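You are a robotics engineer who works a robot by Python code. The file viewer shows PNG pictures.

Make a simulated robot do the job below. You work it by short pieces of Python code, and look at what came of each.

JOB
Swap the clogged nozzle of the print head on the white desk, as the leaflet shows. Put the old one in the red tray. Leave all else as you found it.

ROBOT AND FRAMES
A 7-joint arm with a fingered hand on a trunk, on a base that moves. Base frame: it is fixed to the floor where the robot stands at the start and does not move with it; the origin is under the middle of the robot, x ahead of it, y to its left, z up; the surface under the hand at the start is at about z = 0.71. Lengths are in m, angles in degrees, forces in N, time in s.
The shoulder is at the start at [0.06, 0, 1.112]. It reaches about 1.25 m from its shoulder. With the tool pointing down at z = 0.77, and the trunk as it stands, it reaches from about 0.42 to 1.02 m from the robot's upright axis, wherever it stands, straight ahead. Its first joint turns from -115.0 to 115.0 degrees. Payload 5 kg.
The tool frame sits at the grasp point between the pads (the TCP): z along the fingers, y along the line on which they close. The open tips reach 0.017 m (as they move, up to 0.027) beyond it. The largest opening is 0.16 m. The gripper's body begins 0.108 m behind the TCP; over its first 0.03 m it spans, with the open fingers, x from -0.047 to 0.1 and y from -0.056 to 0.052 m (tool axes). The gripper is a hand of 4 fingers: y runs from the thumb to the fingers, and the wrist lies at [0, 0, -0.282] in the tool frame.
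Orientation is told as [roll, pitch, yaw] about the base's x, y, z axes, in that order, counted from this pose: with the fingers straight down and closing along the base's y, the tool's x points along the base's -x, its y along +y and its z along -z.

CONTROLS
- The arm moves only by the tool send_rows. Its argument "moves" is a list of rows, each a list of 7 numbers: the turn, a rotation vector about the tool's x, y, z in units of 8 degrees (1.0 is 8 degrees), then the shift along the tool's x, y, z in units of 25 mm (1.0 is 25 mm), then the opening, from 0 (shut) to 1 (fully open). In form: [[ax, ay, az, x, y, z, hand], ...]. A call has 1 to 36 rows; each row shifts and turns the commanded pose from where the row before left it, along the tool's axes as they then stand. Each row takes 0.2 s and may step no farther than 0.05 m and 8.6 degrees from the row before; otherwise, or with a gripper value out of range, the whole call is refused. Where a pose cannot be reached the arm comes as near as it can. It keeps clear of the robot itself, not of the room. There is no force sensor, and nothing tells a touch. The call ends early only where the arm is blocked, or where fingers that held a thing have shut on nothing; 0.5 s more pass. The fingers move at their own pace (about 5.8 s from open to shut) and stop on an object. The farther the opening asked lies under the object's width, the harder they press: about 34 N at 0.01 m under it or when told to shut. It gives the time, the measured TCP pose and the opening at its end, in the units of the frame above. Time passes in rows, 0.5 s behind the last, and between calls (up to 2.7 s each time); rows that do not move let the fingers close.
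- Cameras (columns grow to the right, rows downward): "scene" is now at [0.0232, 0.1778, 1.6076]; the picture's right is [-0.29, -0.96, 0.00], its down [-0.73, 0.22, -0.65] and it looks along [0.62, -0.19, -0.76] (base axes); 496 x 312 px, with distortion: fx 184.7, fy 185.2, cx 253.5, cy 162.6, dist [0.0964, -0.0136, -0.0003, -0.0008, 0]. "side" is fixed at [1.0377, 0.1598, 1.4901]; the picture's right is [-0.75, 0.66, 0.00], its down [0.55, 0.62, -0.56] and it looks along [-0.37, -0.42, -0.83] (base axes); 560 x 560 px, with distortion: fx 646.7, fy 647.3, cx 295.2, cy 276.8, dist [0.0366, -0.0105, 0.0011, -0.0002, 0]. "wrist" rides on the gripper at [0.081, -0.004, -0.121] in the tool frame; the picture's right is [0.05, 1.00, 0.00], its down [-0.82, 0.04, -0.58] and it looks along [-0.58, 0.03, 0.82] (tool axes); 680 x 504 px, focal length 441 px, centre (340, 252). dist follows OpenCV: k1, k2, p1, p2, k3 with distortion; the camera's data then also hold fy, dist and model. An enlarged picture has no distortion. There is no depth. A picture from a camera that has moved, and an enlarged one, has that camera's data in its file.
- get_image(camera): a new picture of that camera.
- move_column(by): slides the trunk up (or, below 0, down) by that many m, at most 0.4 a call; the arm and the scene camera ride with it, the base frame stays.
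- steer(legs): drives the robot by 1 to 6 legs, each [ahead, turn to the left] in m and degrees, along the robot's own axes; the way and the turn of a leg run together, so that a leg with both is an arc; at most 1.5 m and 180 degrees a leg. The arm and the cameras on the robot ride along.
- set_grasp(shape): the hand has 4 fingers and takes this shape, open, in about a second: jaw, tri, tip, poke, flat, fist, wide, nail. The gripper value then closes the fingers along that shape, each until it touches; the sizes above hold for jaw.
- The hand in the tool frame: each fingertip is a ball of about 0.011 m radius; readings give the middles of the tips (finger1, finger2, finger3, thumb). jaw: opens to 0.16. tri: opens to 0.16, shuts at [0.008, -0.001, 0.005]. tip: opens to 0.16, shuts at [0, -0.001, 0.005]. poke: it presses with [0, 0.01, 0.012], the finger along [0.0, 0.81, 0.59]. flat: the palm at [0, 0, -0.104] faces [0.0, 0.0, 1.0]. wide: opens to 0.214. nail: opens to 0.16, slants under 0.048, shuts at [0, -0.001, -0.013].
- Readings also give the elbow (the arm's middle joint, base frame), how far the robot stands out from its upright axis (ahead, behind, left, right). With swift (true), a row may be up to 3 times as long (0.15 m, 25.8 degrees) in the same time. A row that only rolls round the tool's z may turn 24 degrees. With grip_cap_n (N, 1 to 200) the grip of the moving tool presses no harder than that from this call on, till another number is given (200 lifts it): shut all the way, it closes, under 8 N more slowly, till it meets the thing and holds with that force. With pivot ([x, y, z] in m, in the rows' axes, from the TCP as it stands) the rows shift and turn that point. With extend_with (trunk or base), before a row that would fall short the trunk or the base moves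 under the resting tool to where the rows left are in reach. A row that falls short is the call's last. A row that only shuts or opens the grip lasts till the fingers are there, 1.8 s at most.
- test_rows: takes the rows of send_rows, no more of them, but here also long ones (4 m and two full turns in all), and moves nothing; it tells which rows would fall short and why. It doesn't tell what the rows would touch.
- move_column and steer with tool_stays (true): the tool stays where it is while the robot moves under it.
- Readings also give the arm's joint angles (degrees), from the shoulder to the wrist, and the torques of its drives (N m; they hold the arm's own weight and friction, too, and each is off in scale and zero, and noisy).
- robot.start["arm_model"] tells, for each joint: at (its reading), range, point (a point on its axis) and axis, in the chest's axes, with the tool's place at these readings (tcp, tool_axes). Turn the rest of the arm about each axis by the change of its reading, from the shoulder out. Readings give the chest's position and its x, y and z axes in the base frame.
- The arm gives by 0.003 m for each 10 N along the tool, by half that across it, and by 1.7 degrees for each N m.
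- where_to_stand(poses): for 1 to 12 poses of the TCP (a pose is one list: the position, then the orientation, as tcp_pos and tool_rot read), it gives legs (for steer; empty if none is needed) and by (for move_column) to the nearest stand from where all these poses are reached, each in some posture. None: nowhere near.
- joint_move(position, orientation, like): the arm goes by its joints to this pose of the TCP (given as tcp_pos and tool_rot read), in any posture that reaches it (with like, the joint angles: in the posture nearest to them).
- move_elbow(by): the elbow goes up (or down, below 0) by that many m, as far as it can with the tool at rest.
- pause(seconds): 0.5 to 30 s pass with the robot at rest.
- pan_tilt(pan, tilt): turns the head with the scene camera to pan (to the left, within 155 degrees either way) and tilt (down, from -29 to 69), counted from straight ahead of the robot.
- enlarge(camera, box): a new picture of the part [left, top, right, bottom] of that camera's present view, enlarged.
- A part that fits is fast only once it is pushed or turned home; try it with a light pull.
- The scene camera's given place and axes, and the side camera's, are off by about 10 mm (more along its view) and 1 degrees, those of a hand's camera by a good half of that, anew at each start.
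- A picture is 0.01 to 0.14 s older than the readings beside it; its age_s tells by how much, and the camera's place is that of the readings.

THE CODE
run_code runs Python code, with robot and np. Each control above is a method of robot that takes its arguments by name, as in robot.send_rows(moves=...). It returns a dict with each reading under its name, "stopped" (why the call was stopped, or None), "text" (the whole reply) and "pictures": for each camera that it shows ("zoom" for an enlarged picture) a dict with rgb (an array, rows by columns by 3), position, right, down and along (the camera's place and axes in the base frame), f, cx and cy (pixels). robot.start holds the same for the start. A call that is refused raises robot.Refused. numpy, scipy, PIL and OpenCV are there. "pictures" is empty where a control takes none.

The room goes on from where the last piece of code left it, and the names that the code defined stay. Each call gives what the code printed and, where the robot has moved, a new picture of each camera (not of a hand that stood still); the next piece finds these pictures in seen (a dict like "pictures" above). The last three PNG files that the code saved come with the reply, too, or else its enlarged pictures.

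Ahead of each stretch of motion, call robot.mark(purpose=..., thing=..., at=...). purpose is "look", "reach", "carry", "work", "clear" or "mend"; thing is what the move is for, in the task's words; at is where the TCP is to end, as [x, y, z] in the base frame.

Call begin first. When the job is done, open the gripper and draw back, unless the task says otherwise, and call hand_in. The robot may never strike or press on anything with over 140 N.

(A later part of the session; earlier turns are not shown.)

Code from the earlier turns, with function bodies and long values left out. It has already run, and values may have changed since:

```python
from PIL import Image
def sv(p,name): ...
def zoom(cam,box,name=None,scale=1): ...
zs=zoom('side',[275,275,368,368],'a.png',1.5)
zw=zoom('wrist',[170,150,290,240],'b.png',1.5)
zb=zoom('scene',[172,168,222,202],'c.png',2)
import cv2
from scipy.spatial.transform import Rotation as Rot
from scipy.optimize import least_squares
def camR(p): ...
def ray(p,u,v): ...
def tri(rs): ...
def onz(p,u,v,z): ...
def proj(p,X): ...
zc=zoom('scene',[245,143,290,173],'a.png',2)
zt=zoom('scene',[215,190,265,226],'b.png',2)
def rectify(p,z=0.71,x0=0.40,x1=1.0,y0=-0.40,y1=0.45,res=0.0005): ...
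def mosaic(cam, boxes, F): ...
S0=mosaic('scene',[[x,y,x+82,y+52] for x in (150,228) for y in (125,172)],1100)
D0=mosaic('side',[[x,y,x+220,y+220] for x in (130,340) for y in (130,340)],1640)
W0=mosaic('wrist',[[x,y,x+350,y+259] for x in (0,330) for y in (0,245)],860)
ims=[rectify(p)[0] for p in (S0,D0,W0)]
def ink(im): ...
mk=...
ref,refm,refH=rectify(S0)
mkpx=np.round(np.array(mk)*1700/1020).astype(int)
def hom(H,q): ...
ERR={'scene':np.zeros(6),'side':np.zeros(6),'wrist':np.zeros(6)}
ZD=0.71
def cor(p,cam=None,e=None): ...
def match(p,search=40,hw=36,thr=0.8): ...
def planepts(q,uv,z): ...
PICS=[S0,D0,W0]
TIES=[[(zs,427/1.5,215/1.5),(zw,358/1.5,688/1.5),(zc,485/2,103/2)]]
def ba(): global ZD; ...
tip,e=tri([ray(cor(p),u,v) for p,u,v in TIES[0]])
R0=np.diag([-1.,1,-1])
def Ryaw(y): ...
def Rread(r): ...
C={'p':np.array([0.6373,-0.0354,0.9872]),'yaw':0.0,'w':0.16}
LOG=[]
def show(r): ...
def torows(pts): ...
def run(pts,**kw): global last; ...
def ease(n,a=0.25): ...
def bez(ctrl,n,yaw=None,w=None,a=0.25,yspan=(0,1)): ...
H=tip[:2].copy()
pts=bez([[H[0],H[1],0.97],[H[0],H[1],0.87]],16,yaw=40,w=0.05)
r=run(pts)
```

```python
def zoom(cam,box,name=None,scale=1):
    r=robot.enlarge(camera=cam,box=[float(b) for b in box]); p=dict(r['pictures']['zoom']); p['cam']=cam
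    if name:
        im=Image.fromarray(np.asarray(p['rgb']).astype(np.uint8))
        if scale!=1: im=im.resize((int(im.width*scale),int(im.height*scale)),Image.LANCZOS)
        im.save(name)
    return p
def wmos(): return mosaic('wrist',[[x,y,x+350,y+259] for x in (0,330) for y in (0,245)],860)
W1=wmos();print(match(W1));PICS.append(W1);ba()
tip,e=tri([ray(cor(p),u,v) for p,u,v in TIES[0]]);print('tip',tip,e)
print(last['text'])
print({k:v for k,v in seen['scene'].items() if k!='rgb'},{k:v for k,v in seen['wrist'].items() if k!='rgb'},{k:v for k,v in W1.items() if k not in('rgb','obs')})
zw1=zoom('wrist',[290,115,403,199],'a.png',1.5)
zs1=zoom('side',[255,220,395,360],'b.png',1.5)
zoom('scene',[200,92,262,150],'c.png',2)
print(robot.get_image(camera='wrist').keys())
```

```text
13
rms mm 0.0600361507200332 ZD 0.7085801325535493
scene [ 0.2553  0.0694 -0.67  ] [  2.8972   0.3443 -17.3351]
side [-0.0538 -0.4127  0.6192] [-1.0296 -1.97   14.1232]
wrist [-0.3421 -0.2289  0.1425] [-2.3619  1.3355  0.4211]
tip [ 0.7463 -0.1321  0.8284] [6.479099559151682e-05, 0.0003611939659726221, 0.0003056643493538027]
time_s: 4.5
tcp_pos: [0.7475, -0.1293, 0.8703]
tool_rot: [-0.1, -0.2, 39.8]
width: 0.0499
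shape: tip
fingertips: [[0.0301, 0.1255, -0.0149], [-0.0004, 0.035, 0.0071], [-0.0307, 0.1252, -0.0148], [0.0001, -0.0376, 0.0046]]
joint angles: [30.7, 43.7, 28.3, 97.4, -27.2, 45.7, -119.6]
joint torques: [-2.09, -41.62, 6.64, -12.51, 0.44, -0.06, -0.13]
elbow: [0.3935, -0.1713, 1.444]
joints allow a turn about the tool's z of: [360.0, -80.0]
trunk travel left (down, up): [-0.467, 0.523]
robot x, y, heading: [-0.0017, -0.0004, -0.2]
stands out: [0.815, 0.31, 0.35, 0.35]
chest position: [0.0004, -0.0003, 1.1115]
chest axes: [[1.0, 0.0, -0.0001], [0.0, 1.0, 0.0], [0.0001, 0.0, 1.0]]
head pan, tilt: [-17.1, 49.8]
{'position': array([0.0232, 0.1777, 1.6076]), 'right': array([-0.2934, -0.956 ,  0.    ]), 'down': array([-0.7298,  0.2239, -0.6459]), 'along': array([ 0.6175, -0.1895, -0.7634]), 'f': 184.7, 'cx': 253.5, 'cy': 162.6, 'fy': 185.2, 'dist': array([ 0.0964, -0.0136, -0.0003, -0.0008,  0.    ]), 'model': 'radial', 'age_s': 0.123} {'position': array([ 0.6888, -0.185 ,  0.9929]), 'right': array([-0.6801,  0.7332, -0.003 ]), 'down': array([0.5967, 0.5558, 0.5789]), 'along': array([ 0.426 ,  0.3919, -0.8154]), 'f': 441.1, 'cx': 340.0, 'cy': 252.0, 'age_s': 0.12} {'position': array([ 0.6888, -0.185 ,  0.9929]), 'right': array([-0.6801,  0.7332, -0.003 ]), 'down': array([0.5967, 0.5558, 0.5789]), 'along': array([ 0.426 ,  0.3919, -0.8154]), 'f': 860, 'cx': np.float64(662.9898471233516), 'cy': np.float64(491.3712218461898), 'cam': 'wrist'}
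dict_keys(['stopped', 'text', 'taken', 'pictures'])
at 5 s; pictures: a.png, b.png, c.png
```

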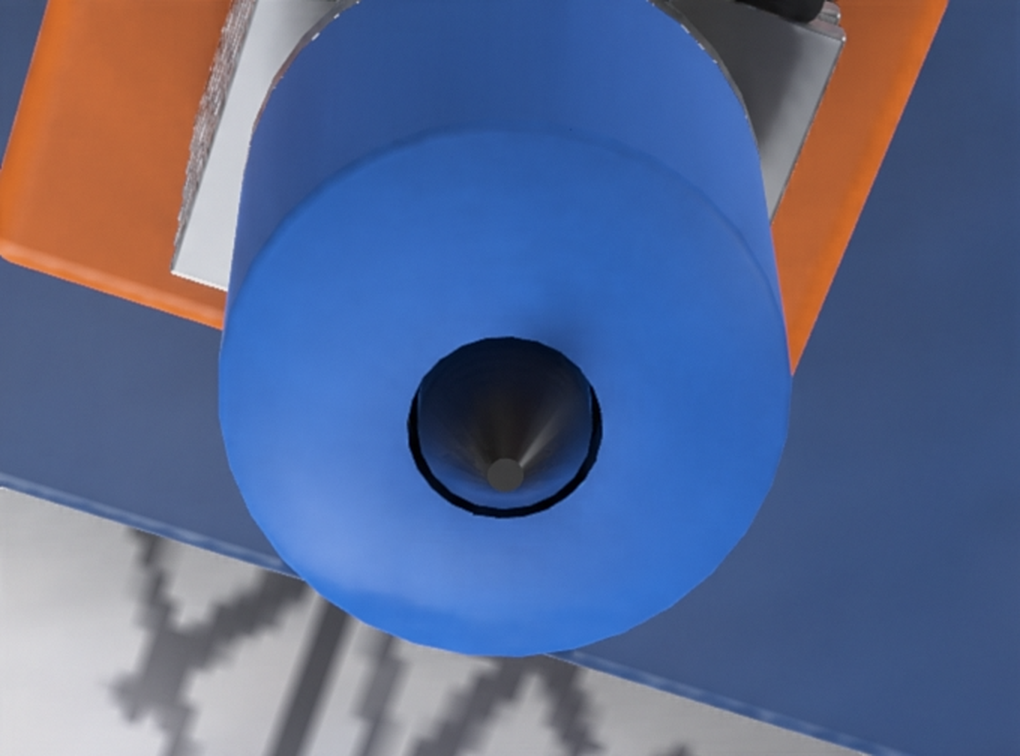

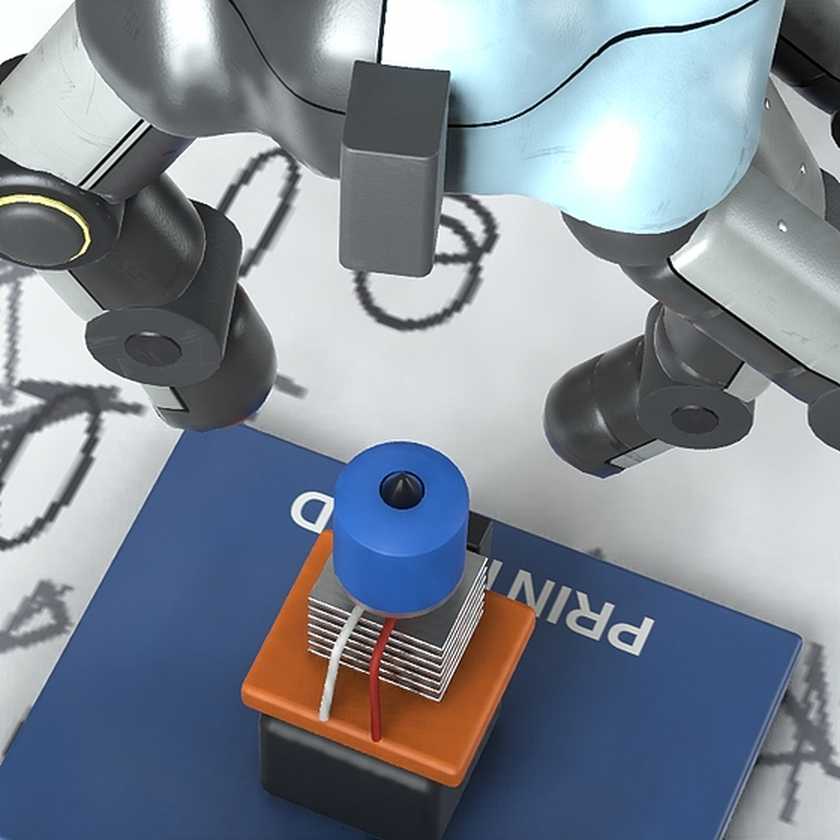

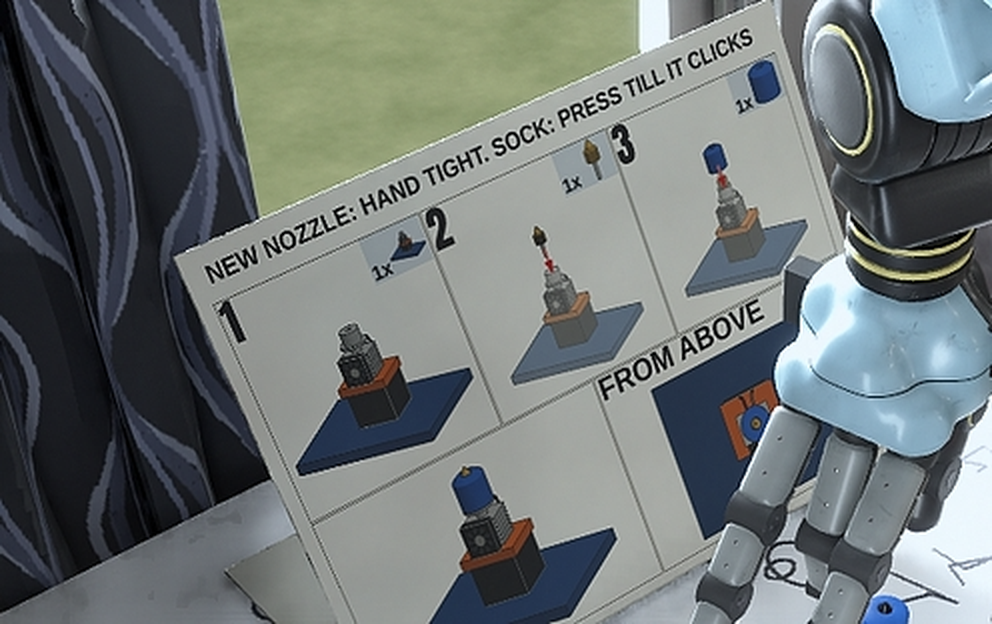

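```python
TIES[0].append((zw1,505.5/1.5,474.5/1.5))
ba();tip,e=tri([ray(cor(p),u,v) for p,u,v in TIES[0]]);print('tip',tip,e)
# nominal mount of the wrist camera in the tool frame
def mount(p,r): 
    Rt=Rread(r); return Rt.T@camR(p), Rt.T@(np.array(p['position'])-r['tcp_pos'])
print(mount(W0,robot.start),mount(W1,last))
def circ(p,c,rad,n=(0,0,1),m=72):
    n=np.array(n,float);n/=np.linalg.norm(n);a=np.cross(n,[1,0.1,0]);a/=np.linalg.norm(a);b=np.cross(n,a)
    return np.array([proj(p,np.array(c)+rad*(a*np.cos(t)+b*np.sin(t))) for t in np.linspace(0,2*np.pi,m)])
def sph(p,c,rad):
    v=np.array(c)-p['position'];d=np.linalg.norm(v);return circ(p,c,rad*d/np.sqrt(d*d-rad*rad),v)
def draw(p,curves,name,scale=1.5):
    im=cv2.resize(np.asarray(p['rgb']).astype(np.uint8),None,fx=scale,fy=scale,interpolation=cv2.INTER_CUBIC)
    for c in curves:
        c=np.atleast_2d(c)
        if len(c)==1: cv2.drawMarker(im,tuple(int(x) for x in np.round(c[0]*scale)),(255,0,0),cv2.MARKER_CROSS,14,1)
        else: cv2.polylines(im,[np.round(c*scale*8).astype(np.int32)],False,(0,255,0),1,cv2.LINE_AA,3)
    Image.fromarray(im).save(name)
def tipsW(r): return [np.array(r['tcp_pos'])+Rread(r)@np.array(r['fingertips'][i]) for i in(1,3)]
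f2,th=tipsW(last)
za=zoom('wrist',[190,100,500,330]);q=cor(za)
draw(za,[sph(q,f2,0.0105),sph(q,th,0.0125),proj(q,f2),proj(q,th)],'a.png',2)
q=cor(zs1);draw(zs1,[sph(q,f2,0.0105),sph(q,th,0.0125),proj(q,f2),proj(q,th)],'b.png',2)
```

```text
rms mm 0.05869259013765091 ZD 0.7085541715977111
scene [ 0.2649  0.0527 -0.6712] [  3.3489   0.5903 -18.0214]
side [-0.0373 -0.3783  0.6004] [-1.6523 -1.8483 13.7606]
wrist [-0.343  -0.2521  0.1326] [-2.2141  1.2951  0.2024]
tip [ 0.7465 -0.1324  0.8281] [0.00024095315924456973, 0.0005255694457029816, 0.00023382283460648265, 0.000329821629179786]
(array([[ 0.0523, -0.8163, -0.5753],
       [ 0.9986,  0.0422,  0.0309],
       [-0.001 , -0.5762,  0.8173]]), array([ 0.0801, -0.0047, -0.123 ])) (array([[ 0.0532, -0.8162, -0.5753],
       [ 0.9986,  0.0441,  0.0298],
       [ 0.001 , -0.5761,  0.8174]]), array([ 0.0803, -0.0054, -0.1229]))
at 5 s; pictures: a.png, b.png
```

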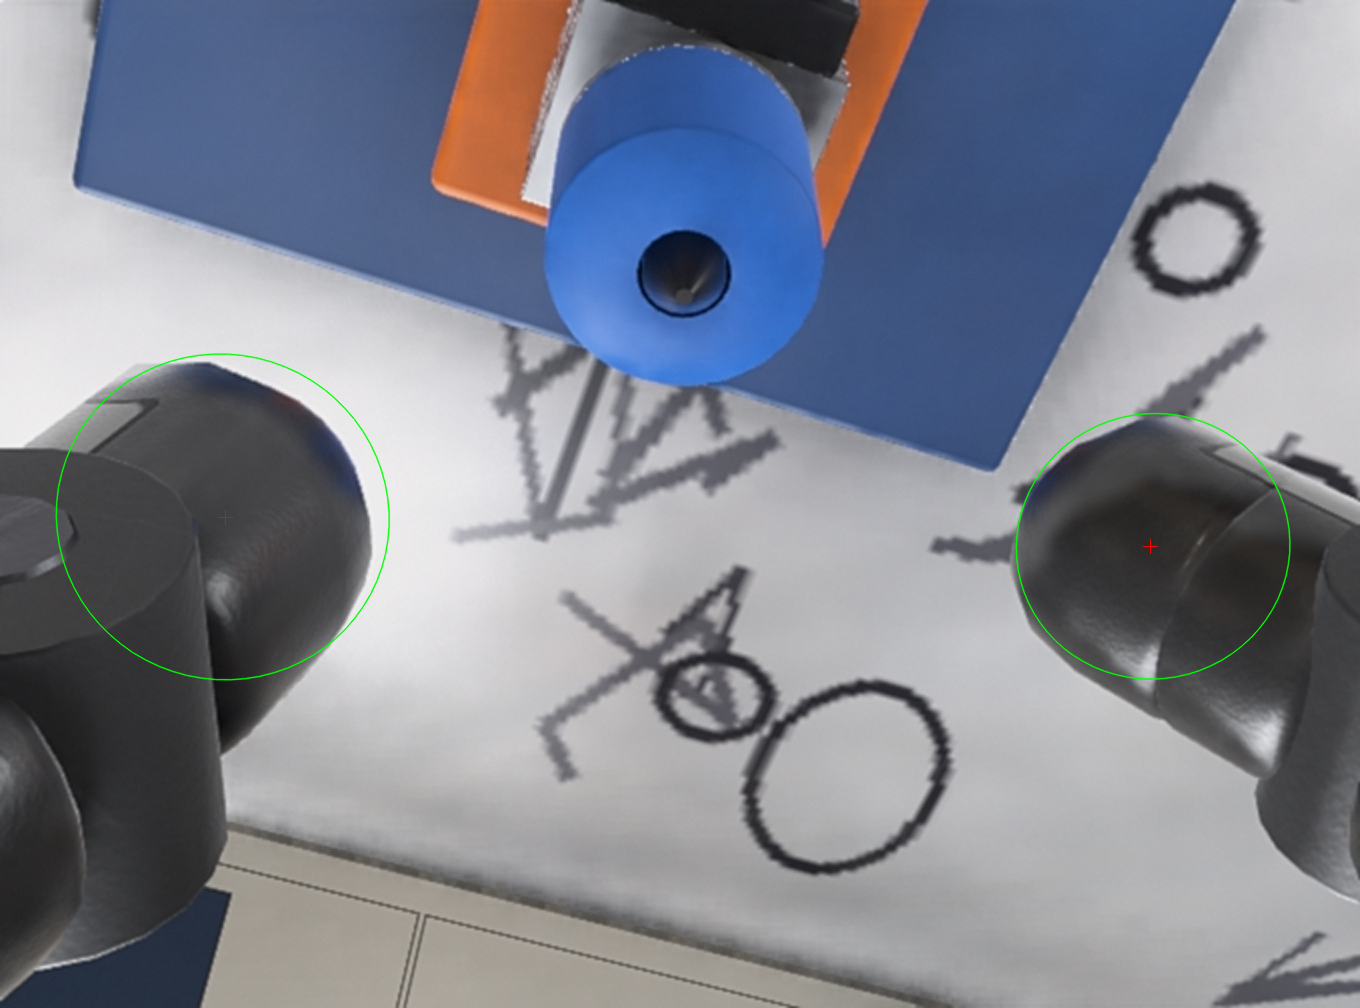

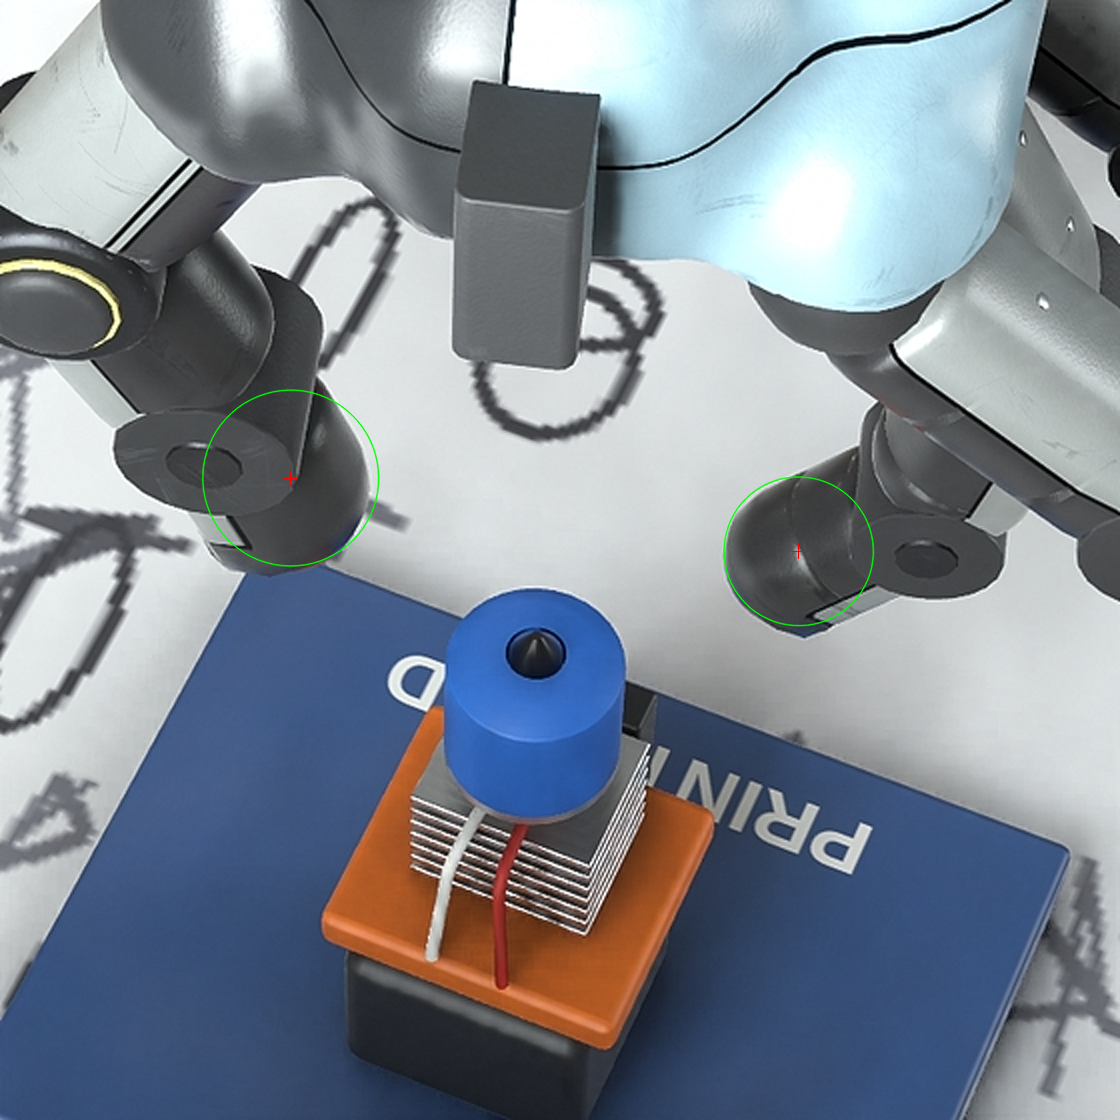

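```python
H=tip[:2].copy()
MS=[mount(W0,robot.start),mount(W1,last)]
def tool(p):
    # tool pose from the wrist camera's given place (finer than the rounded readings)
    Rm=Rot.from_matrix([m[0] for m in MS]).mean().as_matrix();tm=np.mean([m[1] for m in MS],0)
    Rt=camR(p)@Rm.T; return np.array(p['position'])-Rt@tm,Rt
def state():
    p=dict(robot.get_image(camera='wrist')['pictures']['wrist']);p['cam']='wrist';MS.append(mount(p,last))
    t,Rt=tool(p);print('tcp',t,'rpy',Rot.from_matrix(Rt@R0.T).as_euler('xyz',degrees=True),'off mm',(t-C['p'])*1000,'mount',MS[-1][1]);return t,Rt
r=run(bez([[0.7453,-0.1314,0.86],[0.7453,-0.1314,0.815]],7,w=0.038))
t,Rt=state()
zw2=zoom('wrist',[235,150,465,320]);q=cor(zw2);f2,th=tipsW(last)
draw(zw2,[sph(q,f2,0.0105),sph(q,th,0.012),proj(q,f2),proj(q,th),proj(q,tip)],'a.png',2)
zs2=zoom('side',[265,255,385,375]);q=cor(zs2)
draw(zs2,[sph(q,f2,0.0105),sph(q,th,0.012),proj(q,f2),proj(q,th),proj(q,tip)],'b.png',2)
```

```text
{'stopped': None, 'time_s': 6.2, 'tcp_pos': [0.7465, -0.1318, 0.8162], 'tool_rot': [-0.1, -0.2, 39.8], 'width': 0.039, 'fingertips': [[0.0301, 0.1255, -0.0149], [-0.0002, 0.0295, 0.0061], [-0.0307, 0.1252, -0.0148], [0.0004, -0.0317, 0.0034]], 'joint angles': [29.4, 47.8, 26.0, 97.7, -29.4, 41.2, -118.1], 'joint torques': [-2.15, -42.57, 6.87, -11.54, 0.42, -0.1, -0.09]}
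cmd {'p': array([ 0.7453, -0.1314,  0.815 ]), 'yaw': 40.0, 'w': 0.038}
tcp [ 0.7448 -0.1312  0.8156] rpy [-0.1189 -0.1638 39.7088] off mm [-0.4538  0.1894  0.6276] mount [ 0.0814 -0.0026 -0.1222]
at 6 s; pictures: scene, wrist, side, a.png, b.png
```

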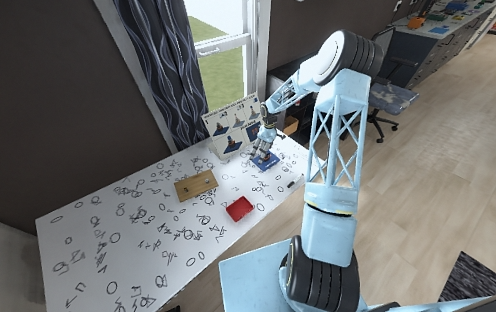

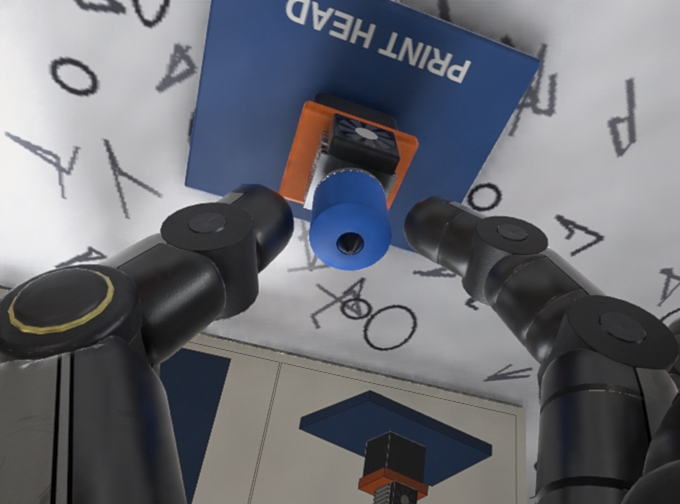

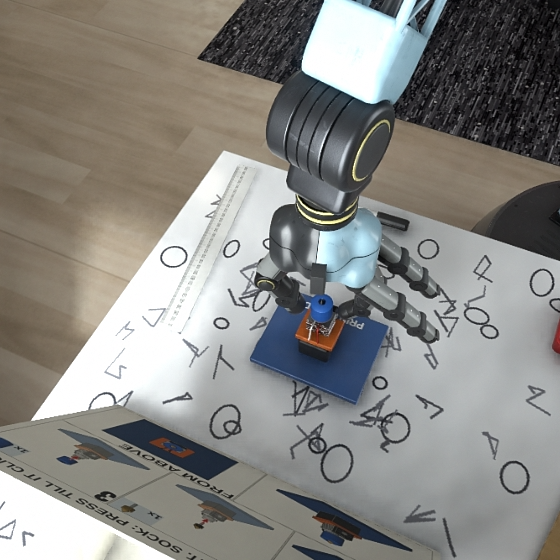

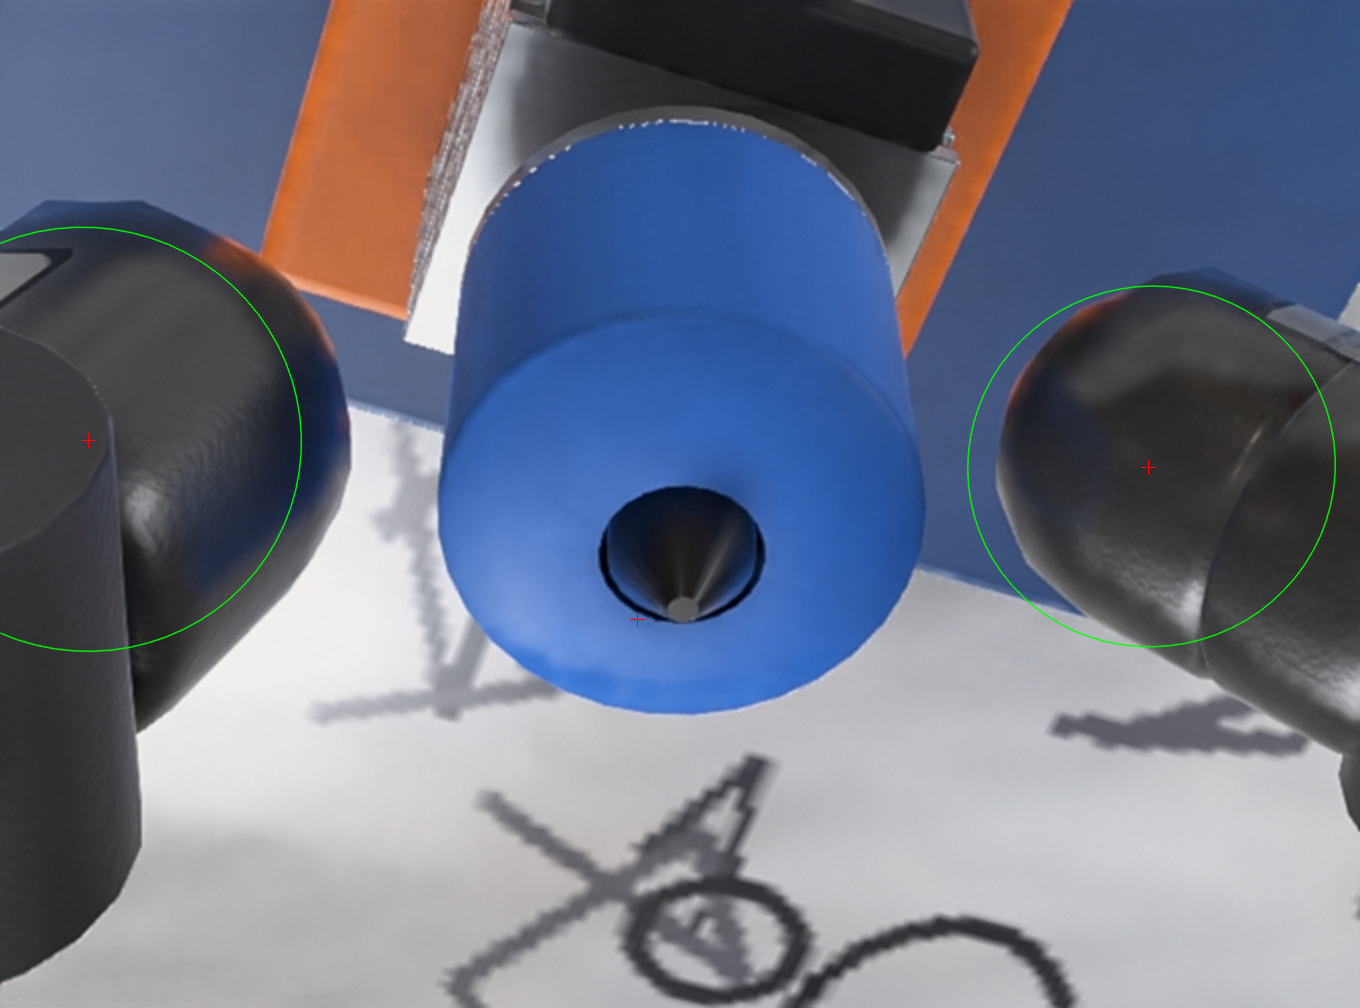

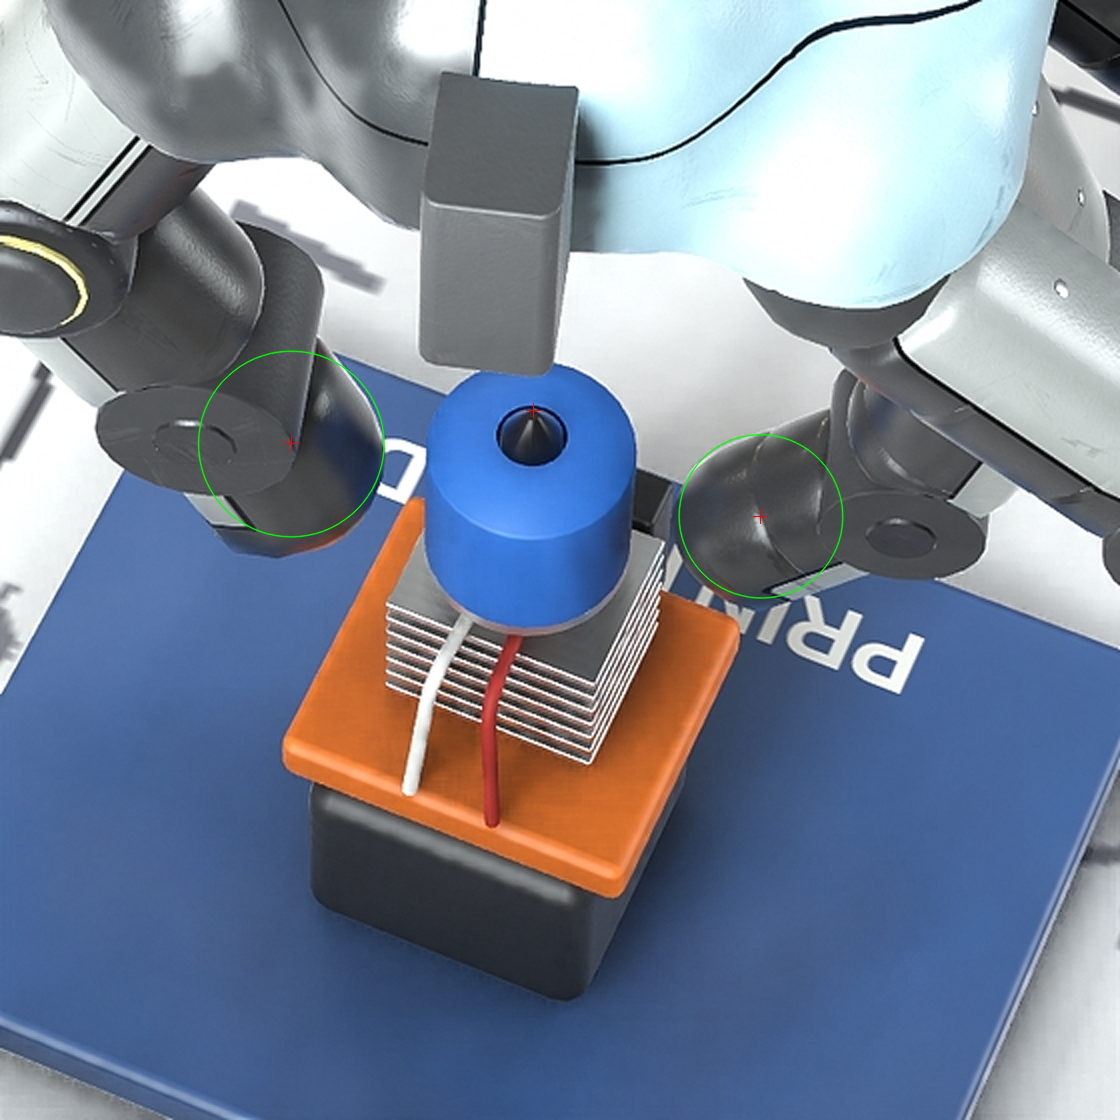

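```python
RM=Rot.from_matrix([m[0] for m in MS]).mean().as_matrix();TM=np.array([0.081,-0.004,-0.121])
STOP={}   # per stop: small correction of the read tool pose (rotvec, shift; base axes)
def tag(p,r):
    p['cam']='wrist';p['stop']=r['time_s'];p['tp']=np.array(r['tcp_pos']);p['tR']=Rread(r);STOP.setdefault(r['time_s'],np.zeros(6));return p
def toolpose(p,s=None):
    s=STOP[p['stop']] if s is None else s
    return p['tp']+s[3:],Rot.from_rotvec(s[:3]).as_matrix()@p['tR']
def cor(p,cam=None,e=None,s=None):
    cam=cam or p['cam']; e=ERR[cam] if e is None else e
    if cam=='wrist':
        t,Rt=toolpose(p,s);R=Rt@RM;pos=t+Rt@TM
    else: R=camR(p);pos=np.array(p['position'])
    q=dict(p); R2=R@Rot.from_rotvec(e[:3]).as_matrix()
    q.update(position=pos+R@e[3:],right=R2[:,0],down=R2[:,1],along=R2[:,2]); return q
_zoom=zoom
def zoom(cam,box,name=None,scale=1):
    p=_zoom(cam,box,name,scale)
    return tag(p,last) if cam=='wrist' else p
def wmos(): return tag(mosaic('wrist',[[x,y,x+350,y+259] for x in (0,330) for y in (0,245)],860),last)
for p in(W0,zw):tag(p,robot.start)
for p in(W1,zw1,za):tag(p,LOG[0][1])
tag(zw2,last)
# outline points of the fingertips: picture, pixel, centre in the tool frame, radius, a wrist picture of that stop
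SIL=[]
def sil(p,pts,r,i,wp):
    for u,v in pts: SIL.append((p,u/2,v/2,np.array(r['fingertips'][i]),i,wp))
sil(za,[(1011,560),(1030,497),(1085,445),(1032,622)],LOG[0][1],1,za);sil(za,[(371,545),(352,465),(300,402)],LOG[0][1],3,za)
sil(zw2,[(997,470),(1018,380),(1075,320),(1028,563)],last,1,zw2);sil(zw2,[(351,450),(332,350),(275,272)],last,3,zw2)
sil(zs1,[(724,553),(740,505),(770,481),(750,608)],LOG[0][1],1,za);sil(zs1,[(368,490),(352,532),(352,425)],LOG[0][1],3,za)
def ba(verbose=True):
    global ZD,RAD
    ks=sorted({p['stop'] for p in PICS if p['cam']=='wrist'}|{p['stop'] for t in TIES for p,_,_ in t if p['cam']=='wrist'})
    def f(x):
        E={'scene':x[0:6],'side':x[6:12],'wrist':x[12:18]};z=x[18];rad={1:x[19],3:x[20]};S={k:x[21+6*i:27+6*i] for i,k in enumerate(ks)};res=[]
        cc={}
        def cp(p):
            if id(p) not in cc: cc[id(p)]=cor(p,e=E[p['cam']],s=S.get(p.get('stop')))
            return cc[id(p)]
        P={}
        for p in PICS:
            if not p['obs']: continue
            ids=list(p['obs']);X=planepts(cp(p),np.array([p['obs'][i] for i in ids]),z)
            for i,a in zip(ids,X):P.setdefault(i,[]).append(a[:2])
        for i,a in P.items():
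            if len(a)>1: res+=list(((np.array(a)-np.mean(a,0))/0.00015).ravel())
        n=len(res)
        for t in TIES:
            rs=[ray(cp(p),u-.5,v-.5) for p,u,v in t];X,_=tri(rs)
            for (o,d),(p,_,_) in zip(rs,t): res+=list(np.cross(X-o,d)/{'scene':0.0006,'side':0.0002,'wrist':0.00015}[p['cam']])
        m=len(res)
        for p,u,v,c,i,wp in SIL:
            t,Rt=toolpose(wp,S.get(wp['stop']));o,d=ray(cp(p),u-.5,v-.5);res.append((np.linalg.norm(np.cross(t+Rt@c-o,d))-rad[i])/0.0008)
        f.sil=np.array(res[m:])*0.8
        for c,s in(('scene',1),('side',1),('wrist',0.55)):
            res+=list(E[c][:3]/np.radians(0.6*s))+list(E[c][3:]/(np.array([0.006,0.006,0.012])*s))
        for k in ks: res+=list(S[k][:3]/np.radians(0.07))+list(S[k][3:]/0.0004)
        res+=[(z-0.71)/0.004,(x[19]-0.0105)/0.001,(x[20]-0.012)/0.001]; f.n=n
        return np.array(res)
    s=least_squares(f,np.r_[ERR['scene'],ERR['side'],ERR['wrist'],ZD,0.0105,0.012,np.concatenate([STOP[k] for k in ks])],x_scale=0.01,loss='soft_l1',f_scale=2,max_nfev=25)
    x=s.x;f(x);ERR.update(scene=x[:6],side=x[6:12],wrist=x[12:18]);ZD=x[18];RAD=x[19:21]
    for i,k in enumerate(ks):STOP[k]=x[21+6*i:27+6*i]
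    print('rms mm',np.sqrt(np.mean(s.fun[:f.n]**2))*0.15,'ZD',ZD,'rad',RAD,'sil',f.sil.round(1))
    for c in ERR: print(c,np.degrees(ERR[c][:3]),ERR[c][3:]*1000)
    if verbose:
        for k in ks: print(k,np.degrees(STOP[k][:3]),STOP[k][3:]*1000)
def T3(t): return tri([ray(cor(p),u-.5,v-.5) for p,u,v in t])
def intool(X,wp):
    t,Rt=toolpose(wp);return Rt.T@(np.array(X)-t)
W2=wmos();print(match(W2));PICS.append(W2)
TIES[0].append((zw2,683/2,610/2))
ba();tip,e=T3(TIES[0]);print(tip,e);print('axis in tool',intool([tip[0],tip[1],0.81],zw2))
```

```text
7
rms mm 0.05510825637378676 ZD 0.7086822237307523 rad [0.0101 0.0124] sil [-0.2 -0.3 -0.2 -0.4 -0.1 -0.4 -0.4  0.4  0.4  0.1  0.4  0.9  0.6  0.3 -0.4 -0.3  0.2 -0.  -0.3  0.  -0.3]
scene [ 0.2842 -0.0425 -0.7221] [  5.254    1.656  -14.3344]
side [-0.0299 -0.401   0.5226] [-0.2757 -1.4242 16.9421]
wrist [-0.384  -0.2239  0.03  ] [-2.6033  1.8681 -0.0524]
0.0 [ 0.0937 -0.0021  0.0022] [ 0.1962  0.0041 -0.0653]
4.5 [-0.0227 -0.0532  0.0355] [0.1365 0.2203 0.3374]
6.2 [-0.0334 -0.0105 -0.0417] [-0.3198 -0.1947 -0.2392]
[ 0.7457 -0.1318  0.8277] [0.00028831072516653555, 0.0005549504157954484, 0.00025114251564779317, 0.0002119511076999427, 0.0002705216419407888]
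axis in tool [0.0003 0.0005 0.006 ]
at 6 s; pictures: 045_zoom.png, 046_zoom.png, 047_zoom.png
```

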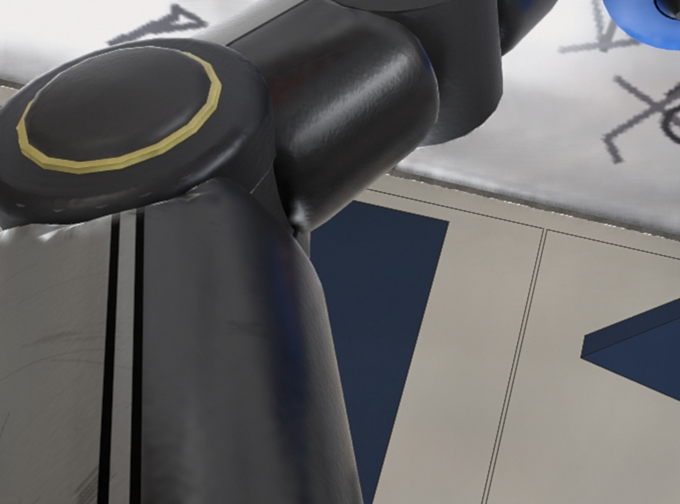

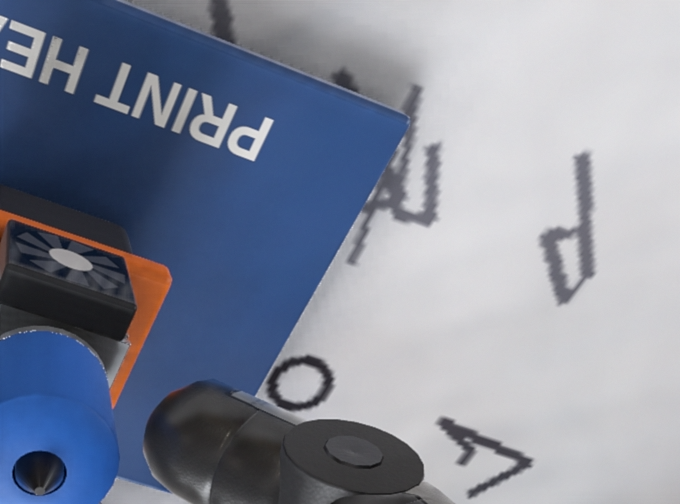

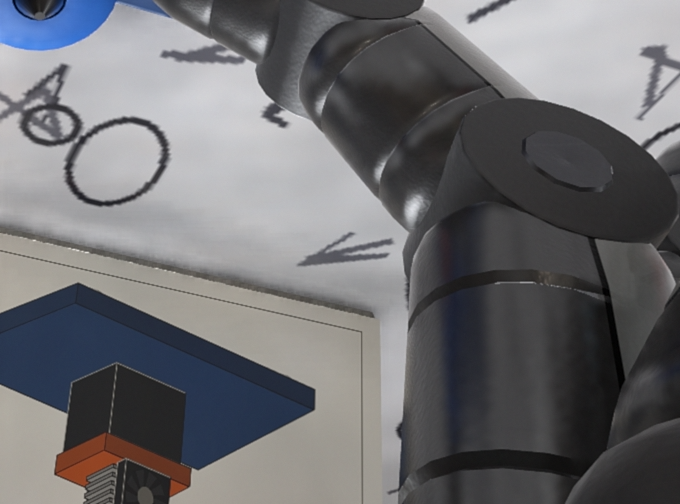

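```python
H=tip[:2].copy();TIP0=tip.copy()
robot.mark(purpose='reach',thing='sock on the print head',at=[H[0],H[1],0.815])
r=run([(C['p'],C['yaw'],0.016)],grip_cap_n=25)
def views(wb=[235,150,465,320],sb=[265,255,385,375]):
    return zoom('wrist',wb,'a.png',1.5),zoom('side',sb,'b.png',1.5)
zw3,zs3=views()
```

```text
{'stopped': None, 'time_s': 8.1, 'tcp_pos': [0.7452, -0.1317, 0.8148], 'tool_rot': [0.0, -0.2, 39.8], 'width': 0.0256, 'fingertips': [[0.0301, 0.098, 0.0026], [0.0003, 0.0201, 0.005], [-0.03, 0.0984, 0.0033], [-0.0004, -0.0231, 0.0034]], 'joint angles': [29.5, 47.8, 26.0, 97.8, -29.4, 41.2, -118.1], 'joint torques': [-1.63, -45.0, 7.57, -11.79, 0.63, 0.56, -0.13]}
cmd {'p': array([ 0.7453, -0.1314,  0.815 ]), 'yaw': 40.0, 'w': 0.016}
at 8 s; pictures: scene, wrist, side, a.png, b.png
```

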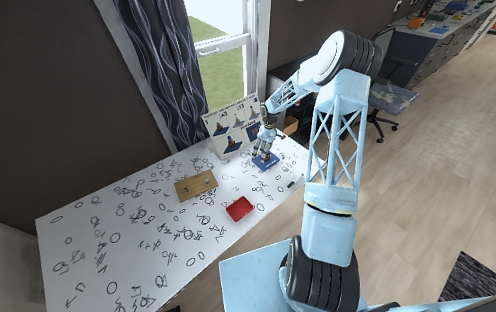

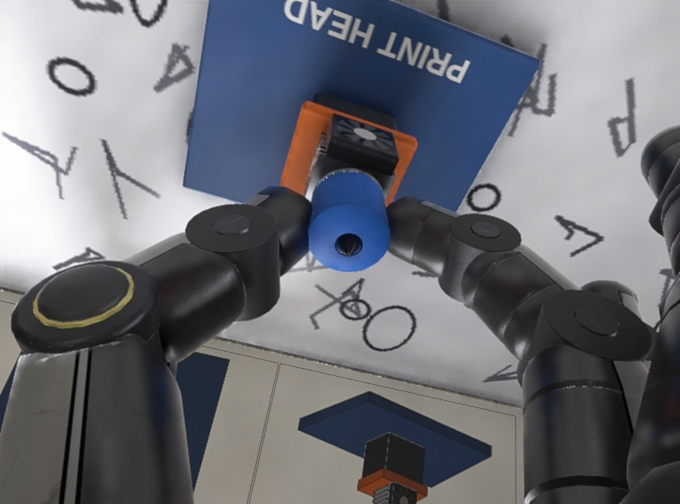

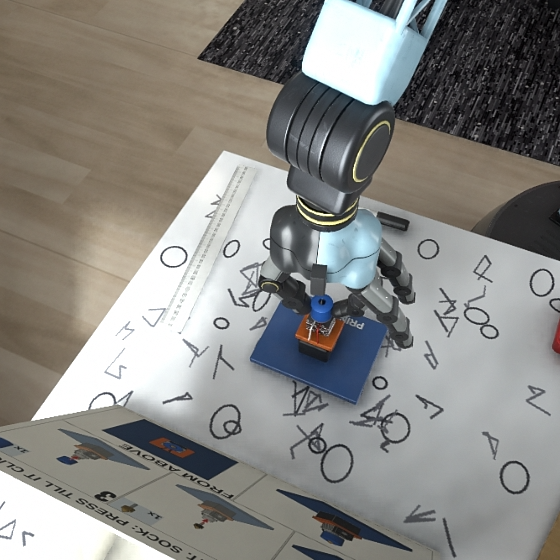

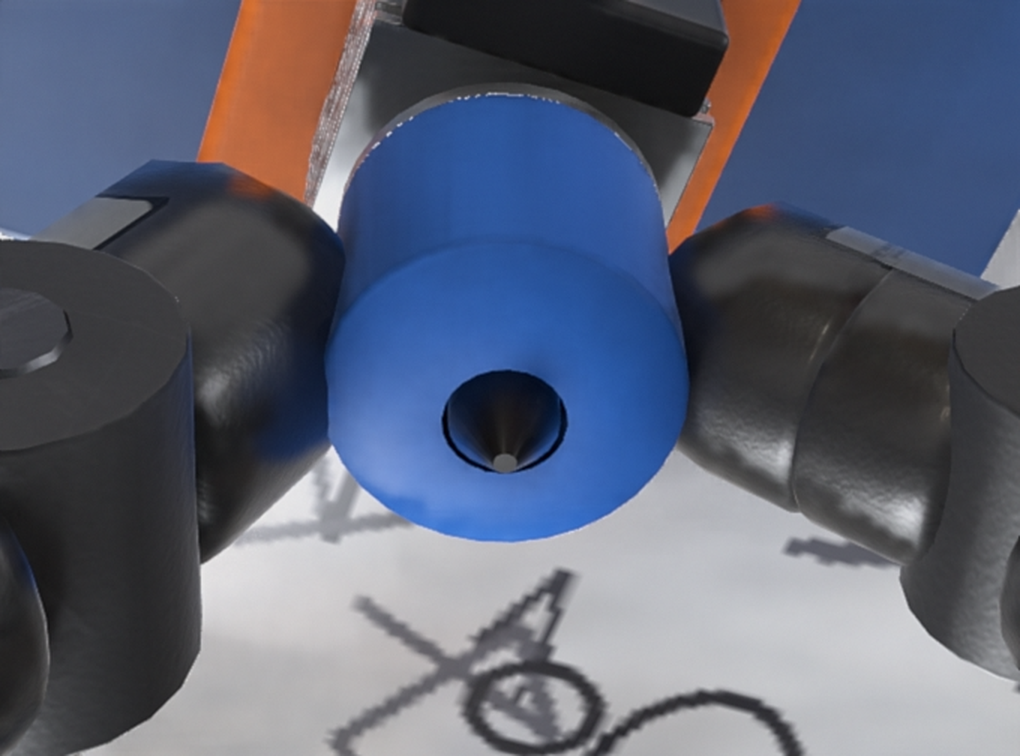

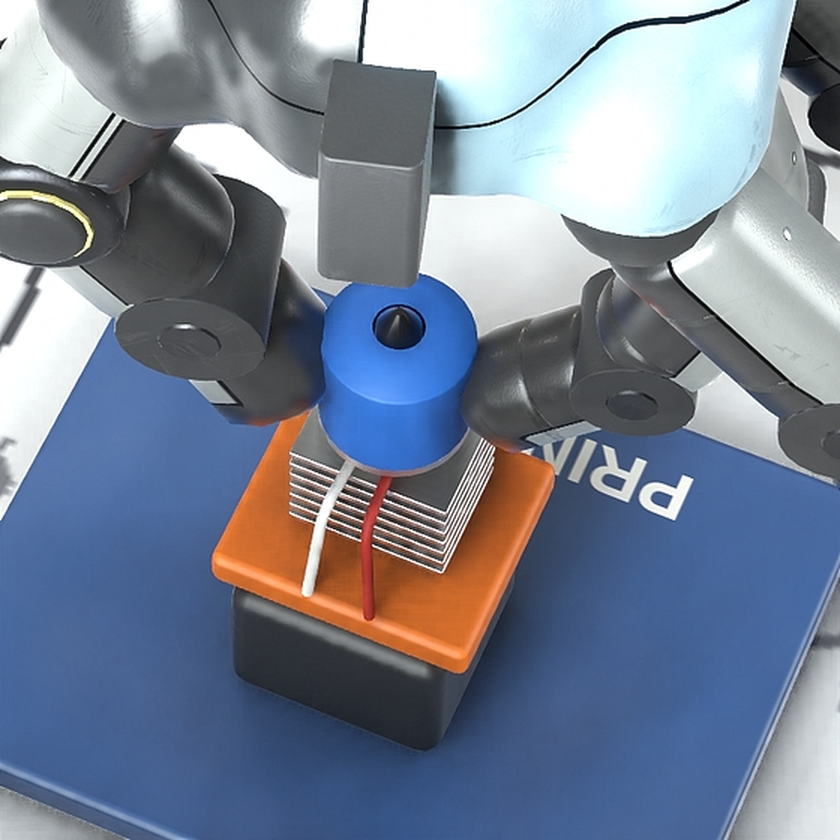

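```python
SOCK_CMD=C['p'].copy()
robot.mark(purpose='work',thing='pull the sock off the print head',at=[H[0],H[1],0.86])
def up(dz): return C['p']+np.array([0,0,dz])
r=run(bez([up(0.014)],6))
zw4,zs4=views()
```

```text
{'stopped': None, 'time_s': 9.9, 'tcp_pos': [0.7457, -0.1305, 0.8309], 'tool_rot': [-0.1, -0.2, 39.8], 'width': 0.0257, 'fingertips': [[0.0308, 0.0952, 0.0038], [0.0003, 0.0201, 0.005], [-0.0295, 0.0941, 0.004], [-0.0004, -0.0231, 0.0034]], 'joint angles': [29.8, 46.6, 26.6, 97.9, -28.9, 42.3, -118.5], 'joint torques': [-1.68, -42.77, 7.1, -12.04, 0.45, 0.01, -0.11]}
cmd {'p': array([ 0.7453, -0.1314,  0.829 ]), 'yaw': 40.0, 'w': 0.016}
at 10 s; pictures: scene, wrist, side, a.png, b.png
```

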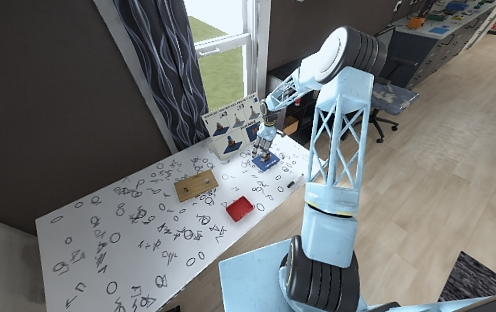

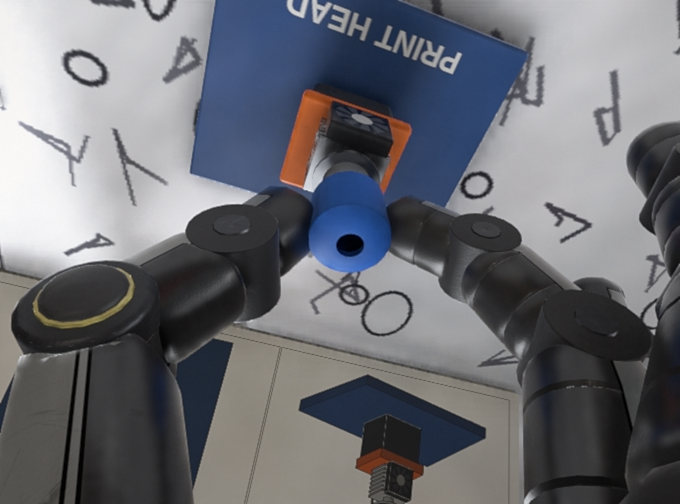

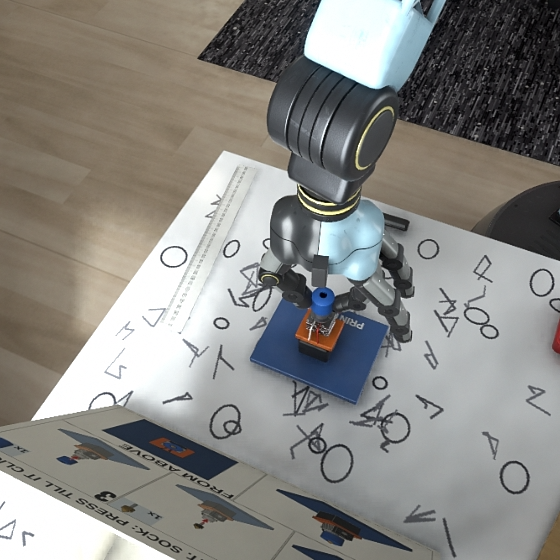

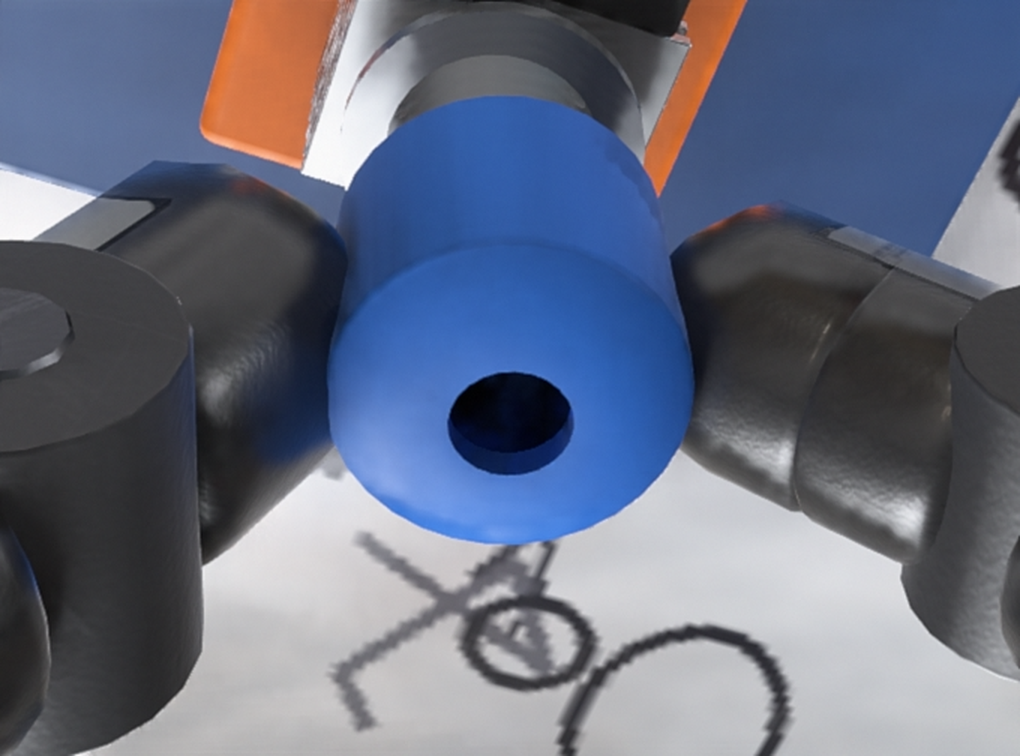

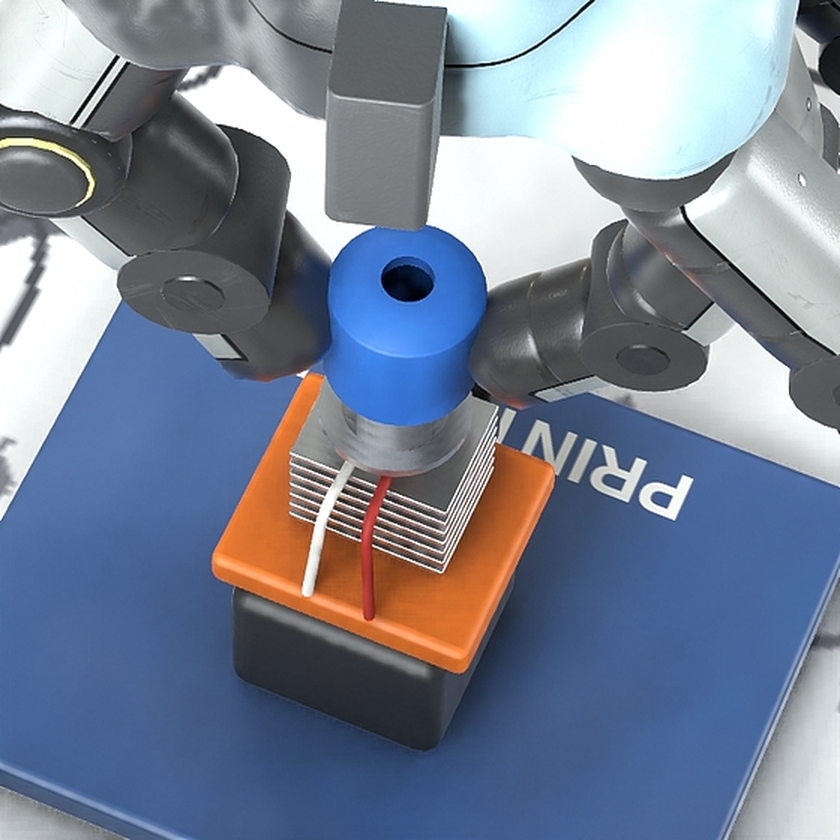

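```python
def fitring(obs,x0,fix=()):
    # horizontal circle (x,y,z,r) from outline points [(pic,u,v)]
    x0=np.array(x0,float);fr=[i for i in range(4) if i not in fix]
    def f(a):
        x=x0.copy();x[fr]=a
        return [(np.linalg.norm(onz(cor(p),u-.5,v-.5,x[2])[:2]-x[:2])-x[3])*1000 for p,u,v in obs]
    s=least_squares(f,x0[fr],x_scale=0.001);x=x0.copy();x[fr]=s.x;return x,s.fun.round(2)
def O(p,s,pts): return [(p,u/s,v/s) for u,v in pts]
sh=fitring(O(zw2,2,[(683,312),(683,714),(439,505),(925,505)])+O(zs,1.5,[(423,342),(423,168),(322,255),(526,258)]),[*H,0.818,0.013]);print(sh)
bt=fitring(O(zw2,2,[(683,122),(520,178),(850,188)])+O(zs,1.5,[(420,427),(350,403),(490,403)]),[*H,0.797,0.013]);print(bt)
hl=fitring(O(zw2,2,[(682,486),(682,623),(599,555),(765,555)])+O(zs,1.5,[(390,241),(459,242),(424,270)]),[*H,0.82,0.004]);print(hl)
print('hole in tool now',fitring(O(zw4,1.5,[(511,372),(511,474),(448,423),(574,423)])+O(zs4,1.5,[(382,279),(434,279),(408,257),(408,301)]),[*H,0.835,0.004]),toolpose(zw4)[0])
print(T3([(zw3,504/1.5,463/1.5),(zs,427/1.5,215/1.5)]))
```

```text
(array([ 0.746 , -0.1317,  0.8188,  0.0134]), array([-0.1 , -0.09,  0.02, -0.06,  0.04,  0.06,  0.02,  0.1 ]))
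(array([ 0.746 , -0.1318,  0.7976,  0.014 ]), array([-0.03, -0.03,  0.08,  0.05,  0.02, -0.1 ]))
(array([ 0.7459, -0.1318,  0.8221,  0.0045]), array([-0.01, -0.01,  0.02, -0.07, -0.02,  0.08,  0.  ]))
hole in tool now (array([ 0.7454, -0.1305,  0.8382,  0.0044]), array([ 0.04,  0.04,  0.02,  0.18,  0.02, -0.15, -0.07, -0.07])) [ 0.7457 -0.1305  0.8309]
(array([ 0.7451, -0.1322,  0.8271]), [7.161036446419363e-06, 7.1610364463029e-06])
at 10 s; pictures: none, as the robot has not moved
```

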